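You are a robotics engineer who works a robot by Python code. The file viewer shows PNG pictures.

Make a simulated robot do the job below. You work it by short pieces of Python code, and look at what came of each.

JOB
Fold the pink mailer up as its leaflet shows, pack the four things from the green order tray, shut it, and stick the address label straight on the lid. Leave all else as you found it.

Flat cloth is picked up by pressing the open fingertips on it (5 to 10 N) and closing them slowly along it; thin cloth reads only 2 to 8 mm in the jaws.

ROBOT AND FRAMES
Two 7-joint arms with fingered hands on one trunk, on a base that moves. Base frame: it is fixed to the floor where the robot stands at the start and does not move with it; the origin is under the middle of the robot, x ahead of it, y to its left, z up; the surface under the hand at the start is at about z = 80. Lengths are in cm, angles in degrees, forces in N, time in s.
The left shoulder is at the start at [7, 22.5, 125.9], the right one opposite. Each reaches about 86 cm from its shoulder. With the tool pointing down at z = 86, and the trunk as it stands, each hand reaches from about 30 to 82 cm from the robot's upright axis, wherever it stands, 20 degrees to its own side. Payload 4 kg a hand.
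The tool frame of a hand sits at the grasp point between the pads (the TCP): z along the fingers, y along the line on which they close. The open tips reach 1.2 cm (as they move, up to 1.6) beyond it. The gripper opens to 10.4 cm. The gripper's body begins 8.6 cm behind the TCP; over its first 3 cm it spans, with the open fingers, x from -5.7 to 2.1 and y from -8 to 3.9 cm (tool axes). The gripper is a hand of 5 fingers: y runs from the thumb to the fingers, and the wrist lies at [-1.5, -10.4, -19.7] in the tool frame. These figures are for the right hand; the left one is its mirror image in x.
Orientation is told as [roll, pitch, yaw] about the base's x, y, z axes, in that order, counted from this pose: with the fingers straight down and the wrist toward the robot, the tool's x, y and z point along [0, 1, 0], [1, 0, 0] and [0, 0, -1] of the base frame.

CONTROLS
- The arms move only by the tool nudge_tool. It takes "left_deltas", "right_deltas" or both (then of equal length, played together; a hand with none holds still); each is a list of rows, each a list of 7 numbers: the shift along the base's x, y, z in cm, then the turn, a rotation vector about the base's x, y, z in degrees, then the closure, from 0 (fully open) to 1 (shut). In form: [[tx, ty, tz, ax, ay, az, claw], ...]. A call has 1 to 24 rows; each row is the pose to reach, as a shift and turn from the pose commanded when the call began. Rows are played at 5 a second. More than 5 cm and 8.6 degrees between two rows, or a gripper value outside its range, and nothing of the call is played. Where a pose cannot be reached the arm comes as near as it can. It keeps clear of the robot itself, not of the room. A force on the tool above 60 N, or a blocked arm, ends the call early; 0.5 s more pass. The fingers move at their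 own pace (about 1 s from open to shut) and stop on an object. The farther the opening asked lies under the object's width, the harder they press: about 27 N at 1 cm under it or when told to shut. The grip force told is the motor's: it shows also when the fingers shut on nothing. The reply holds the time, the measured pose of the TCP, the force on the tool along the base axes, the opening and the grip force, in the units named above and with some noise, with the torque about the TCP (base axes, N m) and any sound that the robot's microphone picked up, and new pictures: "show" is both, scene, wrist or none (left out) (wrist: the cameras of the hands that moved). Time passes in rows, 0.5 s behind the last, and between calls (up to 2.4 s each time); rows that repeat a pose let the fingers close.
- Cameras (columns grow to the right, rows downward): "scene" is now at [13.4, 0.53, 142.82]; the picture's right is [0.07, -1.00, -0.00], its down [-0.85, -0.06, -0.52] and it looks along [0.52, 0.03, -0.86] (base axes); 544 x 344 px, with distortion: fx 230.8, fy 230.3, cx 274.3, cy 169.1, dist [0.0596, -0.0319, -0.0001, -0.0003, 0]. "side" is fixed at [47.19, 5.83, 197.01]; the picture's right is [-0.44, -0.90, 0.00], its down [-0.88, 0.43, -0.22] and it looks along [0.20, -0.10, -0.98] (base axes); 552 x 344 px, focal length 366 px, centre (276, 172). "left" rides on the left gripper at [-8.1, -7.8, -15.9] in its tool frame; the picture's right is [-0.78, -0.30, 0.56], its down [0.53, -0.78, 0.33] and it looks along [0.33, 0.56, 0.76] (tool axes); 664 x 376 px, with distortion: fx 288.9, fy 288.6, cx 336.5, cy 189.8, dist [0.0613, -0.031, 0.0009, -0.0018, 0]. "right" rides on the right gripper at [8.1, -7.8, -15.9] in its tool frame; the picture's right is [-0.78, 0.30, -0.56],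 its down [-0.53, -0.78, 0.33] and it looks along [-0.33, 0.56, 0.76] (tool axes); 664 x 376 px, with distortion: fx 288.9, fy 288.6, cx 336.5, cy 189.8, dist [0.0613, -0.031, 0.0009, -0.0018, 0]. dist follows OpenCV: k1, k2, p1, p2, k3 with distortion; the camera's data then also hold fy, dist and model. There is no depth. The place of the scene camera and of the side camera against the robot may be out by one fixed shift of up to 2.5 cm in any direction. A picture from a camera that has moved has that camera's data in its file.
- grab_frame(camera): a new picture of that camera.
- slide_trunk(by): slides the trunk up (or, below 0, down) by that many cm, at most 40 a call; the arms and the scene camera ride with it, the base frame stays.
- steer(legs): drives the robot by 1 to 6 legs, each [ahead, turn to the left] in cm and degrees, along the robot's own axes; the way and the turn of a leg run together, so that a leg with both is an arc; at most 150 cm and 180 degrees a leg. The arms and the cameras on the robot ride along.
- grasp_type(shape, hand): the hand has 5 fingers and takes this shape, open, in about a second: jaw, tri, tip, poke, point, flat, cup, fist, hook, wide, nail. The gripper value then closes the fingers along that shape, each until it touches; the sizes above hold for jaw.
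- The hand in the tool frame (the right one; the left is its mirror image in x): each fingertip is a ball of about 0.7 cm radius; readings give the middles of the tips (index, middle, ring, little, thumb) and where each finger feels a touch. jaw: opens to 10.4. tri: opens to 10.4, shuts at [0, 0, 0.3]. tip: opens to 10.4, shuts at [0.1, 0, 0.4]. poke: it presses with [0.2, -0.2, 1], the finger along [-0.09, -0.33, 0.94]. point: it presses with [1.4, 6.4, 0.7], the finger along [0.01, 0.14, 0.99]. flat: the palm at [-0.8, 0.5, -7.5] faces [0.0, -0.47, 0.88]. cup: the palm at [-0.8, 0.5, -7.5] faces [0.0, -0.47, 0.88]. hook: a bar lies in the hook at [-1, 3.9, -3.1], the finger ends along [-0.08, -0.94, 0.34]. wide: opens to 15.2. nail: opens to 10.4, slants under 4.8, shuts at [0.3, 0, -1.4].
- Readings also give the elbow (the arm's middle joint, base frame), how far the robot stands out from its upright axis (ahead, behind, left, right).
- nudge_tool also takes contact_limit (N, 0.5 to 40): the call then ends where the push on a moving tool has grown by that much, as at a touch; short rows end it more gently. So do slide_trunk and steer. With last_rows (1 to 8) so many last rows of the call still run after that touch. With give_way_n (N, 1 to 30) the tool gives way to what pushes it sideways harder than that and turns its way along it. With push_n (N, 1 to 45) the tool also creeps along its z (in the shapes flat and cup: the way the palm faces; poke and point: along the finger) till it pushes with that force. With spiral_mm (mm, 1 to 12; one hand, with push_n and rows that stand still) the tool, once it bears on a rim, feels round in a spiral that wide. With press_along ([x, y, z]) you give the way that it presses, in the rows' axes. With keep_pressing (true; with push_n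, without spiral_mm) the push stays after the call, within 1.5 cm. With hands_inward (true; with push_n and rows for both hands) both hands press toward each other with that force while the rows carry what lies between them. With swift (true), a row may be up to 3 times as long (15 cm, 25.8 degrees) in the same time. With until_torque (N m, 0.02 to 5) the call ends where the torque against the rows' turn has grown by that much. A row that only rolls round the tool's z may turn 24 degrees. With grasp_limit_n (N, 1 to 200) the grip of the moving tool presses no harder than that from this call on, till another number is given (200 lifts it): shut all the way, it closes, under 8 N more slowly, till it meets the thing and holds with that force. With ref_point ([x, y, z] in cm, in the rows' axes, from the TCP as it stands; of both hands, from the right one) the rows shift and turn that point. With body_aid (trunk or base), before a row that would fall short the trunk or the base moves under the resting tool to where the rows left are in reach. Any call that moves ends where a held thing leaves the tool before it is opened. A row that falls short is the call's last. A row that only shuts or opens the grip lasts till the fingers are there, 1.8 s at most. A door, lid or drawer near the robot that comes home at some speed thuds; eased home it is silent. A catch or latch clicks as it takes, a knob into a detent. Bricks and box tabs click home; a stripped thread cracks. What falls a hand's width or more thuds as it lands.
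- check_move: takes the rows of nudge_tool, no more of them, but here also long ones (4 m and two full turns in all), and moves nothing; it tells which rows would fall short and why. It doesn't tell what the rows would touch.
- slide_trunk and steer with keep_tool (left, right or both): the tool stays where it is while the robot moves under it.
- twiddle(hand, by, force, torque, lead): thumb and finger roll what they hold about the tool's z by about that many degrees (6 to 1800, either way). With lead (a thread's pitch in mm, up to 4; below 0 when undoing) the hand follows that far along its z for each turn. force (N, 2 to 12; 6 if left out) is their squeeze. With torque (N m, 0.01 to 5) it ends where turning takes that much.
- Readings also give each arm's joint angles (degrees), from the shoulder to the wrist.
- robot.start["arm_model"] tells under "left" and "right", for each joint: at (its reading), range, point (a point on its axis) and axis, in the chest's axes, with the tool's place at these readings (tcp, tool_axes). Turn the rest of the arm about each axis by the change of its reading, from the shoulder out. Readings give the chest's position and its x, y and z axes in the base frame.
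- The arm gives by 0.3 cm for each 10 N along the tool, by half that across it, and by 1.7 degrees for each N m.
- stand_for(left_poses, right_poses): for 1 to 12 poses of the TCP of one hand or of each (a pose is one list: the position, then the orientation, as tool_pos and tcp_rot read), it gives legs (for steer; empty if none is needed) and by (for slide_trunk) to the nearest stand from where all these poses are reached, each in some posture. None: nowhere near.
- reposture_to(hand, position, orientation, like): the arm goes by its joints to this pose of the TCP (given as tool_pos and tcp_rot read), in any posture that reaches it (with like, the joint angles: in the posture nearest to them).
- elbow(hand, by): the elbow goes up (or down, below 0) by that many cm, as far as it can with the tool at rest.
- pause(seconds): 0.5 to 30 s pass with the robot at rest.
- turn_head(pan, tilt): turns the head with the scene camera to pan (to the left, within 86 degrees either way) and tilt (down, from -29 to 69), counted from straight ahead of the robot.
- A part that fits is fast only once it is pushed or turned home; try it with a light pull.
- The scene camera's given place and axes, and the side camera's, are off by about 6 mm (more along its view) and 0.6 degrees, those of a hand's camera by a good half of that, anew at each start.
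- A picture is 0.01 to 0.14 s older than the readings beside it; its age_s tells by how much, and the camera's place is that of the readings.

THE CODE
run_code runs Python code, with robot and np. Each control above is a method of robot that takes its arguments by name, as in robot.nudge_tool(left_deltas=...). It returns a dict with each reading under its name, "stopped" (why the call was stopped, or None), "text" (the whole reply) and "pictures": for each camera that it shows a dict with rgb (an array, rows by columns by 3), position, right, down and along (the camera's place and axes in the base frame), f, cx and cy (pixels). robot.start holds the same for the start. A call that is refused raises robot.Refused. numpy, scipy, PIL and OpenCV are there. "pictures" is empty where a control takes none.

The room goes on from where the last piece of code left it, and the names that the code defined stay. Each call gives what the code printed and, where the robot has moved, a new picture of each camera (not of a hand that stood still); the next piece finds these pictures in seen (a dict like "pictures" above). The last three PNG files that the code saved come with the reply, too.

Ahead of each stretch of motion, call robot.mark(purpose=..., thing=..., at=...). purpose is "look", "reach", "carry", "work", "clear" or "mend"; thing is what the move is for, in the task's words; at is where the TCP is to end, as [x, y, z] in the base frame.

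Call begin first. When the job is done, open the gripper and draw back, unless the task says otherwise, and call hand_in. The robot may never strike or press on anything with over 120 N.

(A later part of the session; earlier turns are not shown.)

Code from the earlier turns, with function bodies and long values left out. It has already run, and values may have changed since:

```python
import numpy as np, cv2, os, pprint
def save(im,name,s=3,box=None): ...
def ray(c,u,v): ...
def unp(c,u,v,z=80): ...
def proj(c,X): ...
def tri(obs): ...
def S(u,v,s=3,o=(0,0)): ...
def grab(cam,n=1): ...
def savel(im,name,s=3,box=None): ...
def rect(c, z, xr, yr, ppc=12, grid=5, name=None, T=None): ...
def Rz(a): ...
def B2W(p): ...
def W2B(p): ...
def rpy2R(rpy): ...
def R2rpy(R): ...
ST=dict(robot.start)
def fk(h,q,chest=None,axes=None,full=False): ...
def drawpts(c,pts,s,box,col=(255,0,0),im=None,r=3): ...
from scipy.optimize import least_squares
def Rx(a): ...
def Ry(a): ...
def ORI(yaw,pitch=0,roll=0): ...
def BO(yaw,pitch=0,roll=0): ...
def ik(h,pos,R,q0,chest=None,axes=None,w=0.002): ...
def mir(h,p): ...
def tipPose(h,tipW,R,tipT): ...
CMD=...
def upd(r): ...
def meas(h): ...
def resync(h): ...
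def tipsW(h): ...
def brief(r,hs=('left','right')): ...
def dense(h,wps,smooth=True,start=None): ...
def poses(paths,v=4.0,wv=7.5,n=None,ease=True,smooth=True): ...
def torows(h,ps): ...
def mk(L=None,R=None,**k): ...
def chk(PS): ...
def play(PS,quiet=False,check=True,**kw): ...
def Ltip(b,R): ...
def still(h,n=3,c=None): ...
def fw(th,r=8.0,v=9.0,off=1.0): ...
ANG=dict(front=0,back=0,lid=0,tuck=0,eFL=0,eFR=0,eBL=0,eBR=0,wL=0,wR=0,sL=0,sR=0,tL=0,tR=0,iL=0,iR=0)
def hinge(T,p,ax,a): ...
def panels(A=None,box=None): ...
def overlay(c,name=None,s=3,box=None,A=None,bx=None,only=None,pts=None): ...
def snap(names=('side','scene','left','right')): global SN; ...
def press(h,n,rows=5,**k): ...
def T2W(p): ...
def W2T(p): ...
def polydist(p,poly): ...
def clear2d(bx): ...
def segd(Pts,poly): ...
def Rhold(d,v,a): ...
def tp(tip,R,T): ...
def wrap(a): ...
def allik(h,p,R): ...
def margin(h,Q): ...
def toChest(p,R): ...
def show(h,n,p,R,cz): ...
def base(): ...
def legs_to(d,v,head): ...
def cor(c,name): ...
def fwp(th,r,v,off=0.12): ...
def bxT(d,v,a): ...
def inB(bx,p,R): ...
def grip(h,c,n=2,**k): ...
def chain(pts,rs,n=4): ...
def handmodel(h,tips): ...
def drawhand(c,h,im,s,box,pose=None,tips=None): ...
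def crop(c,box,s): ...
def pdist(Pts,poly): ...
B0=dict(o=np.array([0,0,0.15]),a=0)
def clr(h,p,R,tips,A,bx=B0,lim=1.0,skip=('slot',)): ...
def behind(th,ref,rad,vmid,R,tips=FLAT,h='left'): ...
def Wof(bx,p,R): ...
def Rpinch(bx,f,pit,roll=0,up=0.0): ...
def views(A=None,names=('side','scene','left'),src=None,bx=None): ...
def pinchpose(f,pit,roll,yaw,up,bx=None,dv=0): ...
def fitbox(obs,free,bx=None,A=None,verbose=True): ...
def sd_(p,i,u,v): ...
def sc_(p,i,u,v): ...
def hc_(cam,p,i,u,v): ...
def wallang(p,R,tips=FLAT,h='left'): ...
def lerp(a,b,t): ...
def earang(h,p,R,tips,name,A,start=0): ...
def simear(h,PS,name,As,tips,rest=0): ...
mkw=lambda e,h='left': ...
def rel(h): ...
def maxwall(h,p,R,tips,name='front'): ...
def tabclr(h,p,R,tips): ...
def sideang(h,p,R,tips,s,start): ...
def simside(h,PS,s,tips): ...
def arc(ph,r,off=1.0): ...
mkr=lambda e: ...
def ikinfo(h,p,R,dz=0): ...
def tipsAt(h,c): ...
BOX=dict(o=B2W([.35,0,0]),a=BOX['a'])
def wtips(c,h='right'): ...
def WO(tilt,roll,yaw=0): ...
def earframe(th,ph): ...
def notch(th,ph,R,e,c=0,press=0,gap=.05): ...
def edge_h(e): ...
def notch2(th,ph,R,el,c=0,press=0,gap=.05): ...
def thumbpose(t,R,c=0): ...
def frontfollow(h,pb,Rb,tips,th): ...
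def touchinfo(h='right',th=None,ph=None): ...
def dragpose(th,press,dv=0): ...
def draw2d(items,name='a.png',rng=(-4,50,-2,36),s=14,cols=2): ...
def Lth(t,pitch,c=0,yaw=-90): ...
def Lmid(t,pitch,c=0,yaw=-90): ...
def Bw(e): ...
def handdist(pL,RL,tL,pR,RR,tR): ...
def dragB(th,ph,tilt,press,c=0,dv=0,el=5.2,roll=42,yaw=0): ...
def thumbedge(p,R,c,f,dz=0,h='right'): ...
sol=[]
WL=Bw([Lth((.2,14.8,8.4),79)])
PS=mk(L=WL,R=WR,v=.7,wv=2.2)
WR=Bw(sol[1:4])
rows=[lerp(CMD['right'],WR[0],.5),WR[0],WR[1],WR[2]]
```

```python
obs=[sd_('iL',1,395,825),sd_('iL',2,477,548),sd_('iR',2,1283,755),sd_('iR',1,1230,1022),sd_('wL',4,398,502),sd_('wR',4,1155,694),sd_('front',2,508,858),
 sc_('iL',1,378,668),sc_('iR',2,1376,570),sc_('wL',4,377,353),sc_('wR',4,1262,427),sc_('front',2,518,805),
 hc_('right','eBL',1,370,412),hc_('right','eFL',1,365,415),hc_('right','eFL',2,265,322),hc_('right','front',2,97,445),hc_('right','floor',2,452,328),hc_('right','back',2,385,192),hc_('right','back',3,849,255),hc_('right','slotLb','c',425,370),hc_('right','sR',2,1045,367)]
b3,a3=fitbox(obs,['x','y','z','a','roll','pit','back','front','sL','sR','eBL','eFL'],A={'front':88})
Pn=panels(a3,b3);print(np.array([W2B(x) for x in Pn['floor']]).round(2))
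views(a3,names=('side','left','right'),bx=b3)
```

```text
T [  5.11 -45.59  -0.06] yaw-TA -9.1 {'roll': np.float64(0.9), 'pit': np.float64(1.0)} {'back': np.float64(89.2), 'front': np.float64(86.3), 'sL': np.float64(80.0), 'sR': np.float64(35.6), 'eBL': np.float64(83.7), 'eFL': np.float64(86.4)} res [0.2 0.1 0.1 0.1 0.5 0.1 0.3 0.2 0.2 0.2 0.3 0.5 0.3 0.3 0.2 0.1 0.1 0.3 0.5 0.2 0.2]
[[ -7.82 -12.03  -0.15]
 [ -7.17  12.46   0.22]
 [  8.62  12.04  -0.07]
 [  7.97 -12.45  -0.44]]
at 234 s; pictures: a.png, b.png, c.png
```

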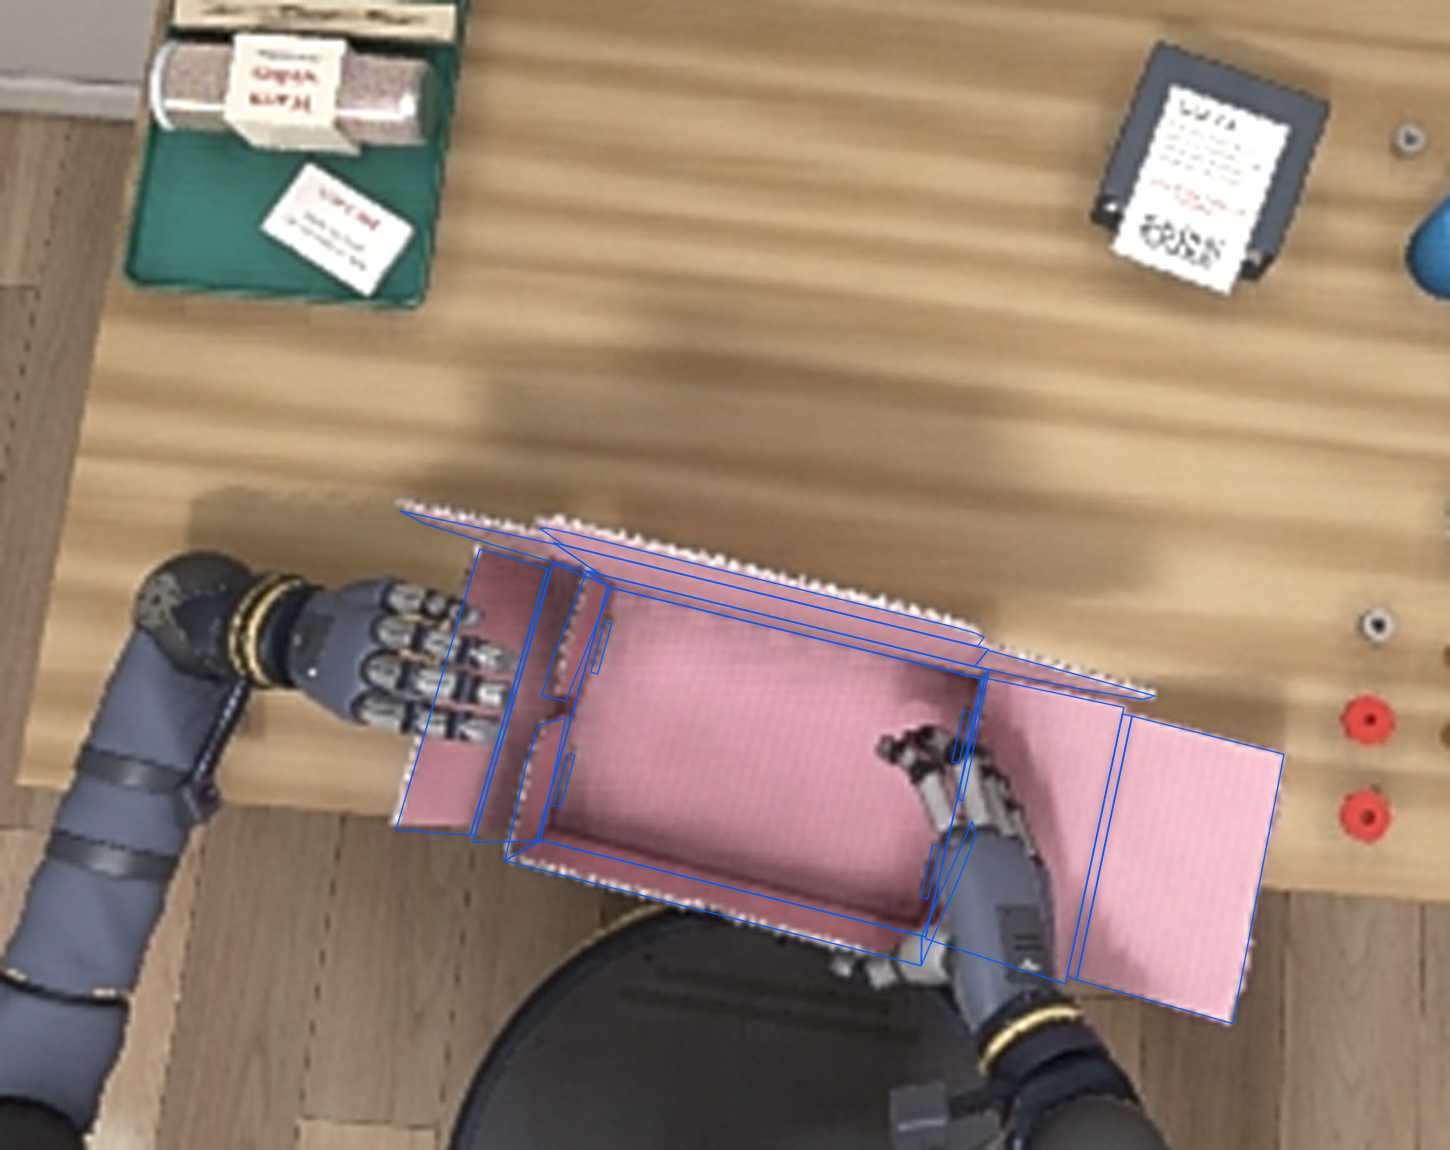

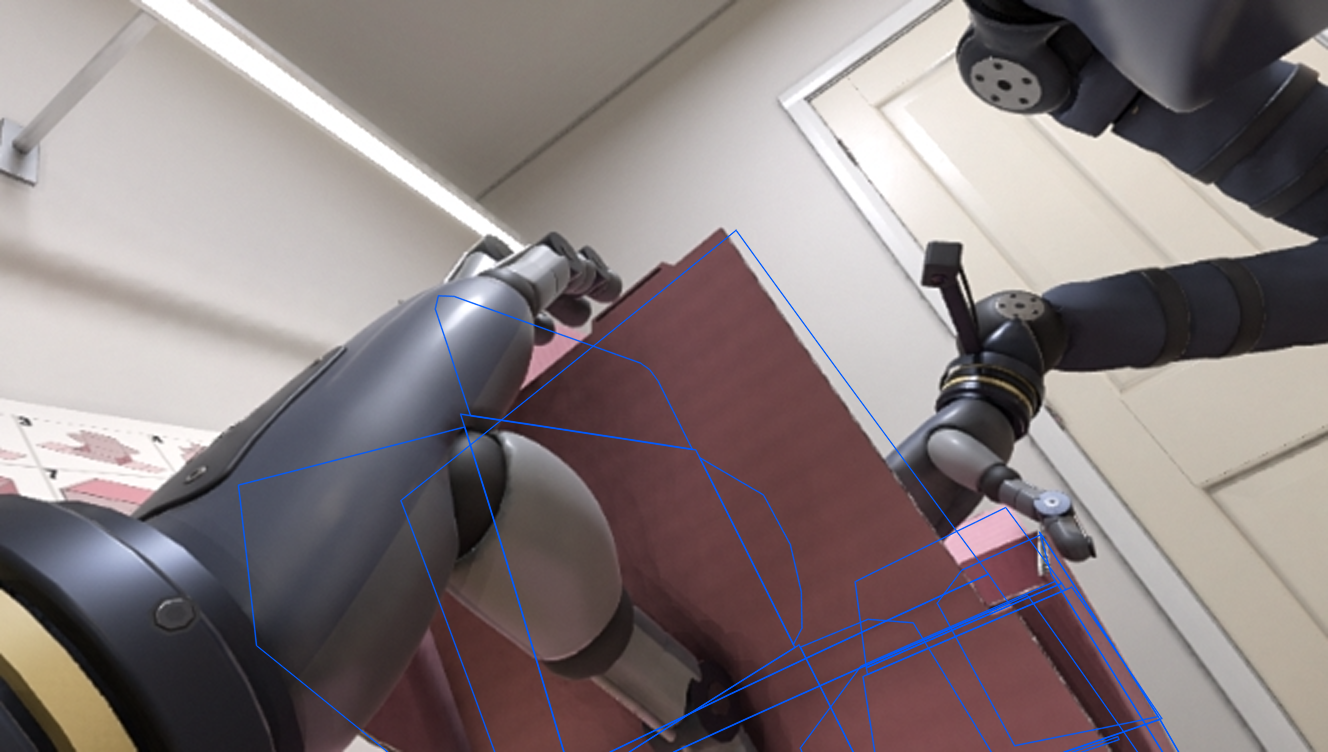

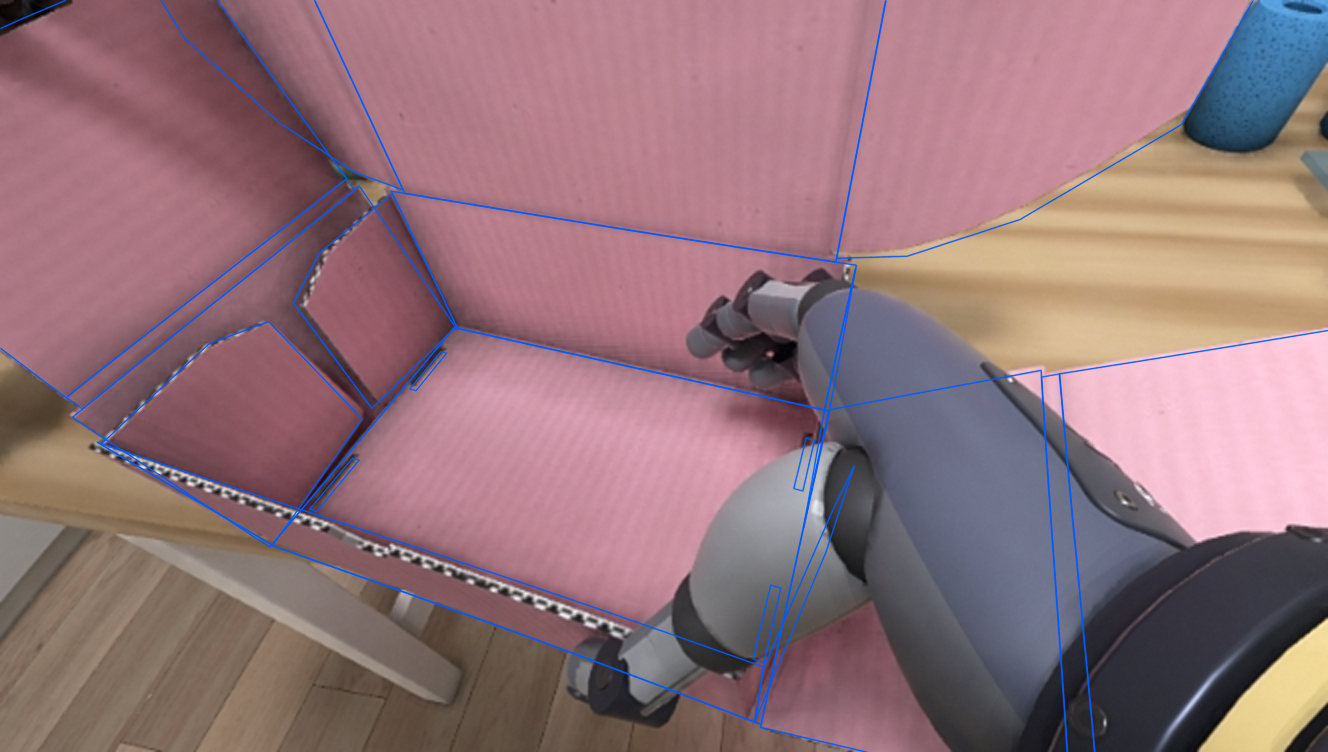

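```python
b2,a2=fitbox(obs,['x','y','a','back','front','sL','sR','eBL','eFL'],A={'front':88})
BOX.update(o=b2['o'],a=b2['a']);ANG.update({k:round(float(a2[k]),1) for k in('back','front','sL','sR','eBL','eFL')})
touchinfo('left');touchinfo('right',ANG['back'],88)
print(ST['left_fingertips'])
def flapframe(psi,phi=90):
    Pn=panels({'sL':phi,'tL':psi/2,'iL':psi/2},B0)['iL'];a=(Pn[0]+Pn[3])/2;b=(Pn[1]+Pn[2])/2;d=(b-a)/np.linalg.norm(b-a)
    return a,d,np.array([0,d[2],-d[1]])
def rollpose(psi,r,zt,vt=13.12,u0=-1,phi=90,pen=0):
    a,d,n=flapframe(psi,phi);tip=a+d*r+n*(.86-pen);th=np.array([u0,vt,zt]);D=np.linalg.norm((tip-th)[1:])
    cs=np.linspace(0,1,201);Ds=[np.linalg.norm((wtips(c,'left')[1]-wtips(c,'left')[4])[1:]) for c in cs];c=float(np.interp(-D,-np.array(Ds),cs))
    w=wtips(c,'left');dv=w[1]-w[4]
    pitch=np.degrees(np.arctan2(tip[2]-th[2],th[1]-tip[1])+np.arctan2(dv[2],dv[1]))
    return Lth(th,pitch,c),pitch
items=[]
for psi,r,zt in ((0,8.9,13),(12,8.6,10.5),(25,8.4,9),(45,8.3,7.8),(70,8,6.8),(95,7.6,6),(120,7,5.3),(145,6.3,4.8),(165,5.8,4.6),(180,5.6,4.6)):
    (p,R,c),pt=rollpose(psi,r,zt);A={'sL':90,'tL':psi/2,'iL':psi/2}
    print(psi,round(pt),round(c,2),p.round(1),clr('left',p,R,wtips(c,'left'),{**A,'eBL':90,'eFL':90},lim=1.),ikinfo('left',*inB(BOX,p,R)))
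    items.append((p,R,c,A,'left'))
draw2d(items[:1]+items[2:],rng=(-2,40,-2,32),s=11,cols=3)
```

```text
T [  5.2  -45.65   0.15] yaw-TA -9.2 {} {'back': np.float64(88.7), 'front': np.float64(86.7), 'sL': np.float64(80.9), 'sR': np.float64(35.1), 'eBL': np.float64(83.2), 'eFL': np.float64(86.0)} res [0.5 0.3 0.2 0.3 0.4 0.3 0.3 0.3 0.4 0.5 0.7 0.6 0.4 0.2 0.1 0.1 0.3 0.3 0.3 0.3 0.2]
thumb [0.0, -8.22, -0.92] box [-0.5  14.22  8.71] 
F box [-0.3  0.5 -0.6]
ring [-3.31, 6.83, -3.19] box [  2.89 -12.26   9.55] (' ear e,h,out', array([5.23, 9.33, 0.08]))
little [-4.21, 6.85, -2.62] box [  2.96 -12.56   8.53] (' ear e,h,out', array([5.15, 8.31, 0.38]))
F box [-1.5 -0.4  5. ]
[[-0.58, 8.25, -1.36], [1.06, 8.31, -1.35], [2.83, 8.46, -1.73], [4.64, 7.83, -3.85], [0.04, -8.48, -1.68]]
0 92 0.61 [-1.1 13.4 16.4] {'iL': (-0.2, 'thumb'), 'table': (0.6, 'wrist')} ([9, 18, -8, 72, 147, -99, -96], 15)
12 79 0.47 [-1.  12.5 15.1] {'eFL': (0.8, 'thumb'), 'sL': (-0.2, 'thumb'), 'tL': (-0.2, 'thumb'), 'iL': (-0.2, 'middle')} ([8, 22, -10, 78, 139, -94, -95], 21)
25 70 0.38 [-1.  11.5 14.1] {'eFL': (0.1, 'thumb'), 'sL': (-0.1, 'thumb'), 'tL': (0.8, 'thumb'), 'iL': (-0.2, 'middle')} ([8, 20, -5, 83, 127, -93, -90], 22)
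45 57 0.33 [-1.  10.2 12.8] {'eFL': (0.1, 'thumb'), 'sL': (-0.1, 'thumb'), 'iL': (-0.2, 'middle')} ([7, 17, -2, 90, 112, -93, -83], 21)
70 43 0.34 [-1.   9.1 10.8] {'eFL': (0.2, 'thumb'), 'sL': (-0.1, 'thumb'), 'iL': (-0.2, 'middle')} ([8, 15, -2, 97, 96, -94, -76], 21)
95 30 0.41 [-1.   8.8  8.7] {'eFL': (0.2, 'thumb'), 'sL': (-0.0, 'thumb'), 'tL': (0.7, 'thumb'), 'iL': (-0.2, 'index')} ([9, 16, -7, 102, 84, -93, -72], 22)
120 20 0.52 [-1.   9.3  6.9] {'eFL': (0.2, 'thumb'), 'sL': (-0.0, 'thumb'), 'tL': (0.3, 'thumb'), 'iL': (-0.3, 'index')} ([10, 18, -11, 104, 76, -93, -68], 21)
145 13 0.67 [-1.1 10.3  5.6] {'eFL': (0.2, 'thumb'), 'sL': (-0.0, 'thumb'), 'tL': (0.3, 'thumb'), 'iL': (-0.3, 'index')} ([11, 20, -14, 105, 71, -93, -66], 22)
165 10 0.79 [-1.1 11.3  5.1] {'eFL': (0.2, 'thumb'), 'sL': (-0.0, 'thumb'), 'tL': (0.8, 'thumb'), 'iL': (-0.4, 'index')} ([11, 20, -14, 106, 69, -94, -66], 21)
180 9 0.88 [-1.2 12.1  4.9] {'eFL': (0.0, 'index'), 'eBL': (0.2, 'little'), 'sL': (-0.0, 'thumb'), 'tL': (0.4, 'little'), 'iL': (-0.4, 'index')} ([11, 21, -14, 105, 69, -95, -66], 20)
at 234 s; pictures: a.png
```

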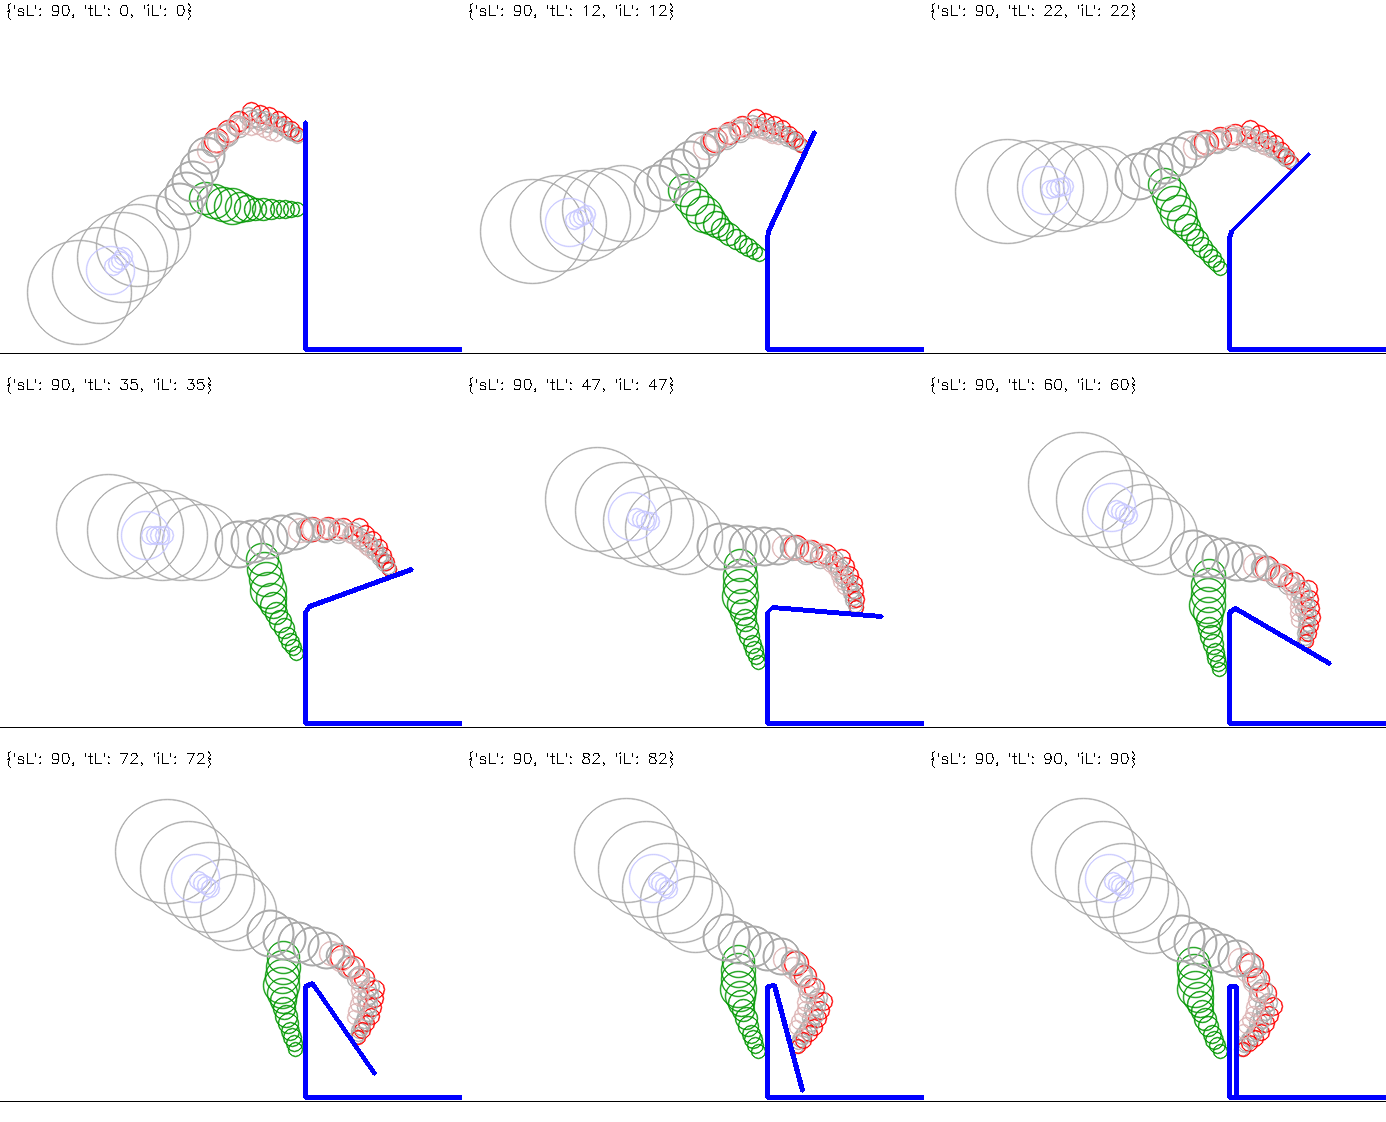

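```python
q0,_=rollpose(0,8.9,13)
WL=Bw([Lth((-.8,14.5,11.2),86,.12),Lth((-1,13.7,13),91,.28),Lth((-1,13.1,13.4),92.5,.42),Lth((-1,13.08,13.05),92.5,.61)])
PS=mk(L=WL,v=.9,wv=2.6,ease=False)
for p,R,c in PS['left']:
    pb,Rb=W2B(p),Rz(-BOX['a'])@R;T=wtips(c,'left')@Rb.T+pb;print(round(c,2),'thumb',T[4].round(1),'mid',T[1].round(1))
pr=[CMD['right'][0]+[0,0,-.15],CMD['right'][1],CMD['right'][2]]
PS['right']=[tuple(pr)]*len(PS['left'])
robot.mark(purpose='work',thing='left side wall of the pink mailer',at=WL[-1][0].tolist())
r=play(PS)
touchinfo('left');touchinfo('right',88,88);print(ST['left_fingertips'],ST['right_fingertips'])
ANG.update(sL=90,eBL=89,eFL=89)
snap();views(names=('side','left','right'))
```

```text
0.03 thumb [-0.7 14.8  9.2] mid [ 0.4 12.2 25.4]
0.07 thumb [-0.7 14.7 10.1] mid [ 0.4 12.7 25.8]
0.11 thumb [-0.8 14.6 10.9] mid [ 0.3 13.2 26.1]
0.17 thumb [-0.9 14.3 11.8] mid [ 0.2 13.6 25.9]
0.24 thumb [-1.  14.  12.6] mid [ 0.1 13.8 25.6]
0.36 thumb [-1.  13.3 13.3] mid [ 0.1 13.5 24.4]
0.46 thumb [-1.  13.1 13.4] mid [ 0.  13.3 22.8]
0.54 thumb [-1.  13.1 13.3] mid [-0.  13.2 21.3]
0.61 thumb [-1.  13.1 13. ] mid [-0.1 13.2 20. ]
9 rows: every row is in reach
 > left_touch: [-, -, -, -, [-0.58, -0.88, 0.86]]
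 > right_touch: [-, -, [-3.19, 6.17, -2.8], [-4.22, 5.99, -1.8], -]
 > left joints allow a turn about the tool's z of: [70.0, -280.0]
 > right joints allow a turn about the tool's z of: [40.0, -40.0]
left pos [58.17, 26.36, 96.87] B [-0.8 13.5 16.7] rot [174.4, -87.2, 55.8] F [0.8, 1.6, 0.5] w 3.63 g 0.1 q [10, 18, -9, 71, 148, -100, -97]
right pos [42.23, 11.97, 89.0] B [-3.9 -7.8  8.8] rot [41.6, -2.6, -37.8] F [0.0, -1.4, 4.6] w 11.7 g 0.5 q [-25, 14, -9, 136, 28, -57, 31]
thumb [-0.58, -0.88, 0.86] box [-1.38 12.58 15.88] 
F box [-0.4  1.7  0.5]
ring [-3.19, 6.17, -2.8] box [  2.4  -11.81   9.11] (' ear e,h,out', array([ 5.8 ,  8.81, -0.39]))
little [-4.22, 5.99, -1.8] box [  2.29 -11.92   7.67] (' ear e,h,out', array([ 5.87,  7.37, -0.28]))
F box [ 0.9 -1.1  4.6]
[[-0.62, 2.28, 0.32], [1.09, 3.49, 0.31], [2.78, 4.16, 0.0], [4.21, 4.41, -1.39], [-0.18, -0.76, -0.01]] [[0.69, 6.58, -0.07], [-1.06, 6.57, 0.0], [-2.39, 6.09, -0.18], [-4.57, 5.89, -2.01], [-0.02, -6.55, -0.17]]
at 237 s; pictures: scene, right, left, side, a.png, b.png, c.png
```

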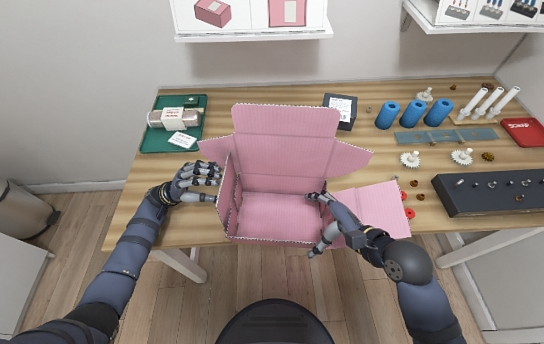

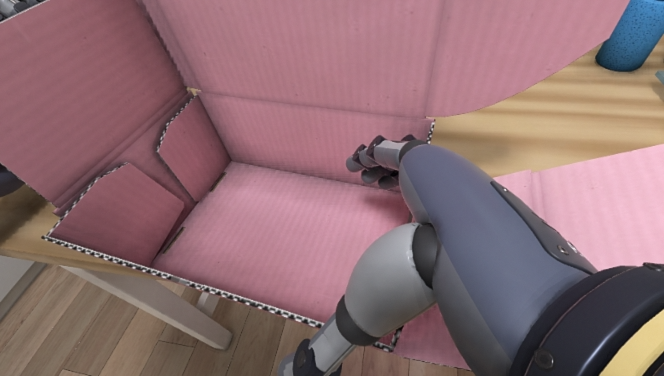

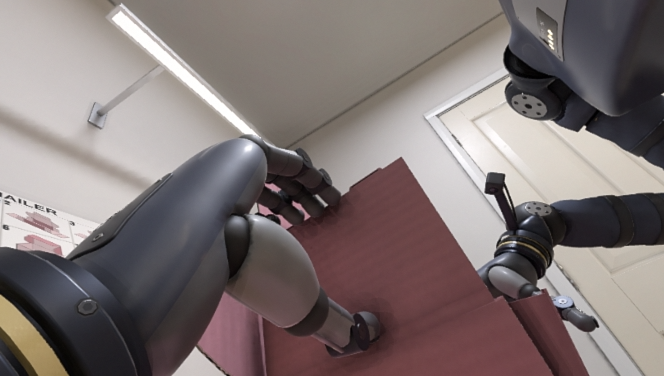

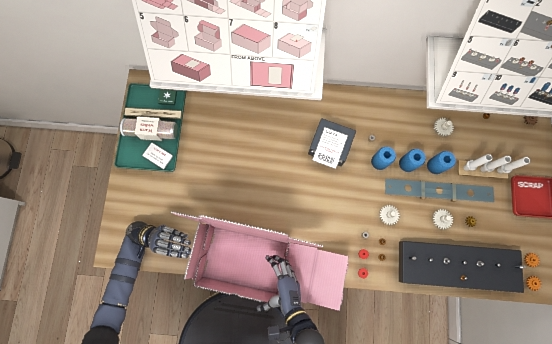

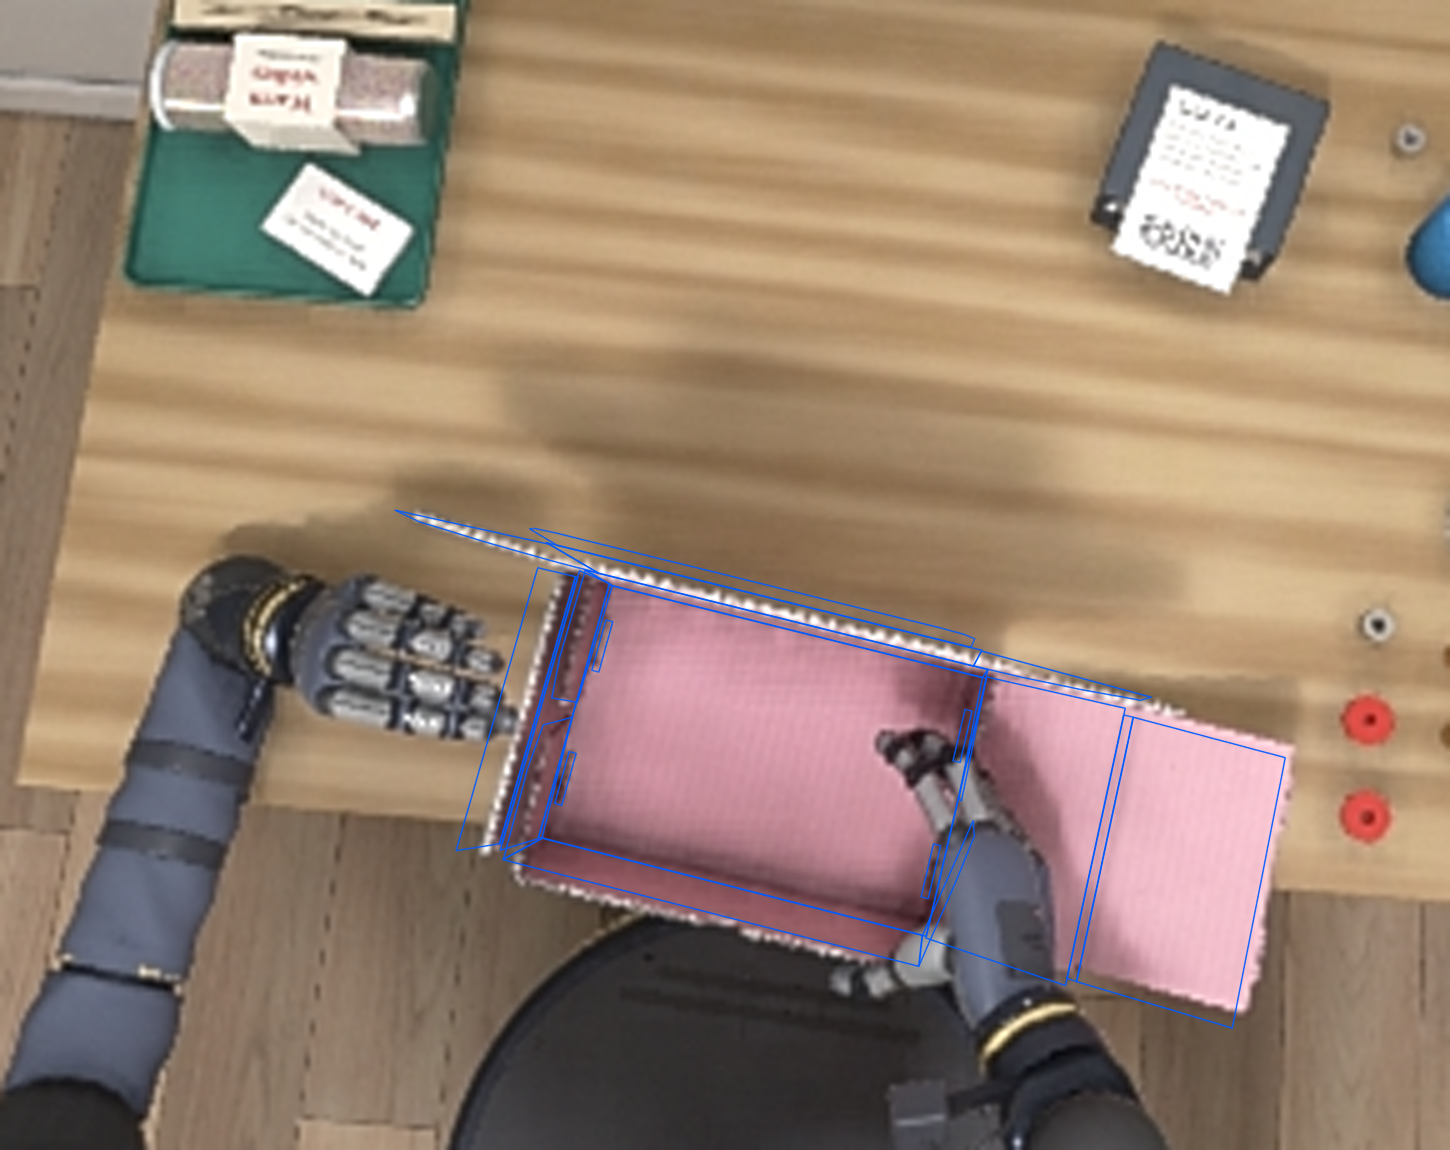

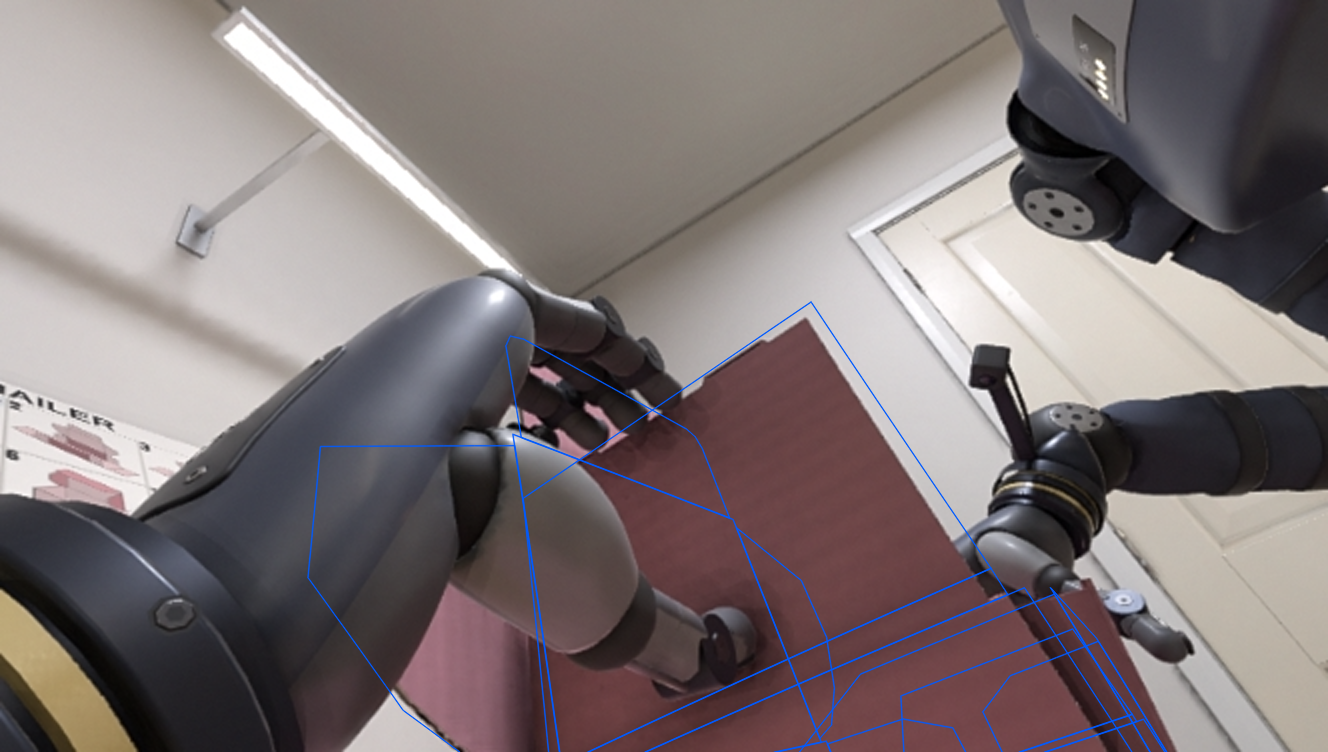

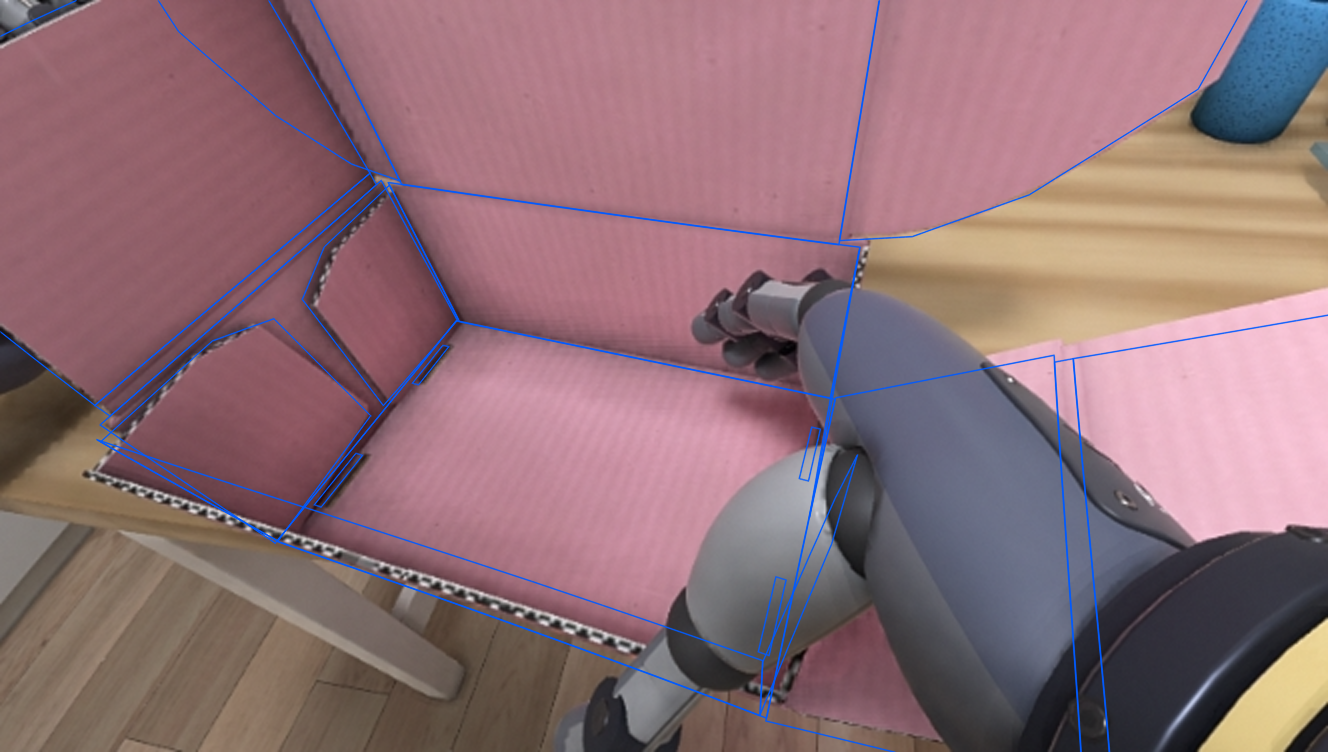

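```python
print(r['text'])
for c in (0,.3,.61):
    print(robot.check_move(left_deltas=[[0,0,0,0,0,0,c]])['text'])
print(CMD['left'][2],CMD['right'][2])
views(names=('scene',))
```

```text
time: 236.4
left_tool_pos: [58.17, 26.36, 96.87]
left_tcp_rot: [174.4, -87.2, 55.8]
left_wrist_force: [0.8, 1.6, 0.5]
left_moment: [0.02, 0.04, -0.01]
left_gripper_width: 3.63
left_grasp_force: 0.1
left_shape: wide
left_fingertips: [[-0.62, 2.28, 0.32], [1.09, 3.49, 0.31], [2.78, 4.16, 0.0], [4.21, 4.41, -1.39], [-0.18, -0.76, -0.01]]
left_touch: [-, -, -, -, [-0.58, -0.88, 0.86]]
left_joint angles: [9.7, 18.0, -9.2, 71.1, 148.3, -99.5, -97.0]
left_elbow: [47.48, 57.26, 93.29]
right_tool_pos: [42.23, 11.97, 89.0]
right_tcp_rot: [41.6, -2.6, -37.8]
right_wrist_force: [0.0, -1.4, 4.6]
right_moment: [-0.37, -0.08, 0.03]
right_gripper_width: 11.7
right_grasp_force: 0.5
right_shape: wide
right_fingertips: [[0.69, 6.58, -0.07], [-1.06, 6.57, 0.0], [-2.39, 6.09, -0.18], [-4.57, 5.89, -2.01], [-0.02, -6.55, -0.17]]
right_touch: [-, -, [-3.19, 6.17, -2.8], [-4.22, 5.99, -1.8], -]
right_joint angles: [-25.1, 13.6, -8.9, 136.2, 28.3, -56.8, 31.2]
right_elbow: [-3.75, 16.72, 94.02]
left joints allow a turn about the tool's z of: [70.0, -280.0]
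right joints allow a turn about the tool's z of: [40.0, -40.0]
trunk travel left (down, up): [-73.5, 20.5]
robot x, y, heading: [17.04, 38.61, -34.4]
stands out: [48.8, 27.0, 38.8, 36.0]
chest position: [17.15, 38.7, 124.03]
chest axes: [[0.8263, -0.5633, 0.0], [0.5633, 0.8263, -0.0001], [0.0, 0.0001, 1.0]]
head pan, tilt: [0.1, 55.0]
every row is in reach
left fingertips at the last pose, as now bent (base frame): [[57.3, 26.5, 100.5], [58.6, 25.4, 100.5], [60.2, 24.6, 100.5], [62.0, 24.6, 100.3], [57.7, 26.0, 92.3]]
every row is in reach
left fingertips at the last pose, as now bent (base frame): [[57.3, 26.5, 100.5], [58.6, 25.4, 100.5], [60.2, 24.6, 100.5], [62.0, 24.6, 100.3], [57.7, 26.0, 92.3]]
every row is in reach
left fingertips at the last pose, as now bent (base frame): [[57.3, 26.5, 100.5], [58.6, 25.4, 100.5], [60.2, 24.6, 100.5], [62.0, 24.6, 100.3], [57.7, 26.0, 92.3]]
0.61 0.17043480584942022
at 237 s; pictures: scene, left, side, a.png
```

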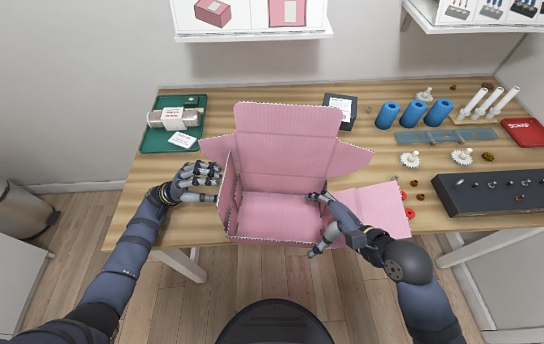

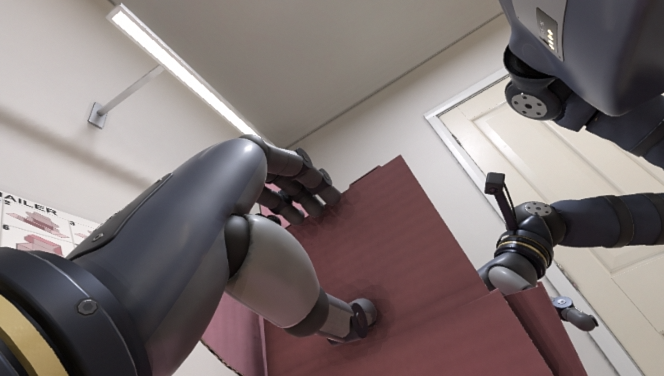

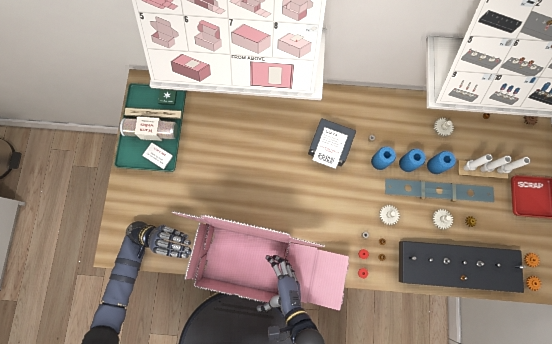

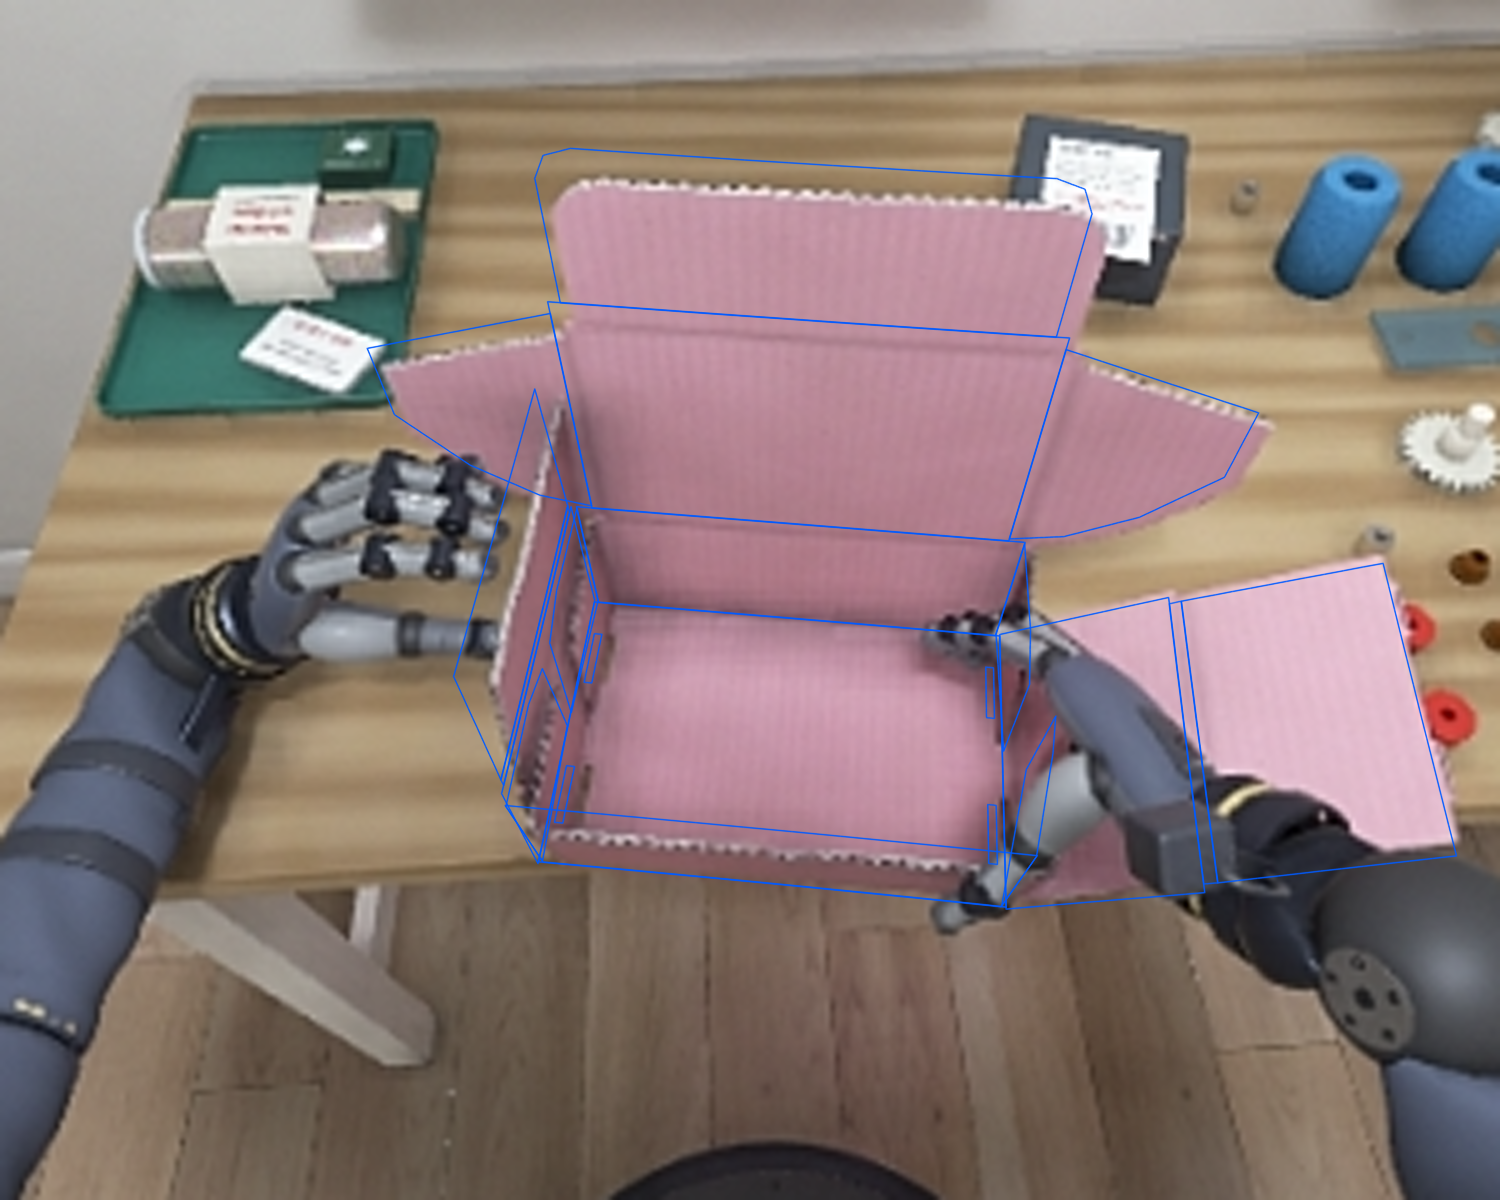

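```python
r=robot.grab_frame(camera='left');print(r.keys());print(r['text'])
print(robot.check_move(right_deltas=[[0,0,0,0,0,0,CMD['right'][2]]])['text'])
snap();views(names=('side','left','right'))
```

```text
dict_keys(['stopped', 'text', 'taken', 'pictures'])
taken
every row is in reach
right fingertips at the last pose, as now bent (base frame): [[47.7, 8.0, 89.8], [47.0, 7.0, 88.6], [46.3, 5.8, 88.0], [44.3, 3.7, 88.1], [36.2, 16.2, 88.9]]
at 237 s; pictures: scene, side, a.png, b.png, c.png
```

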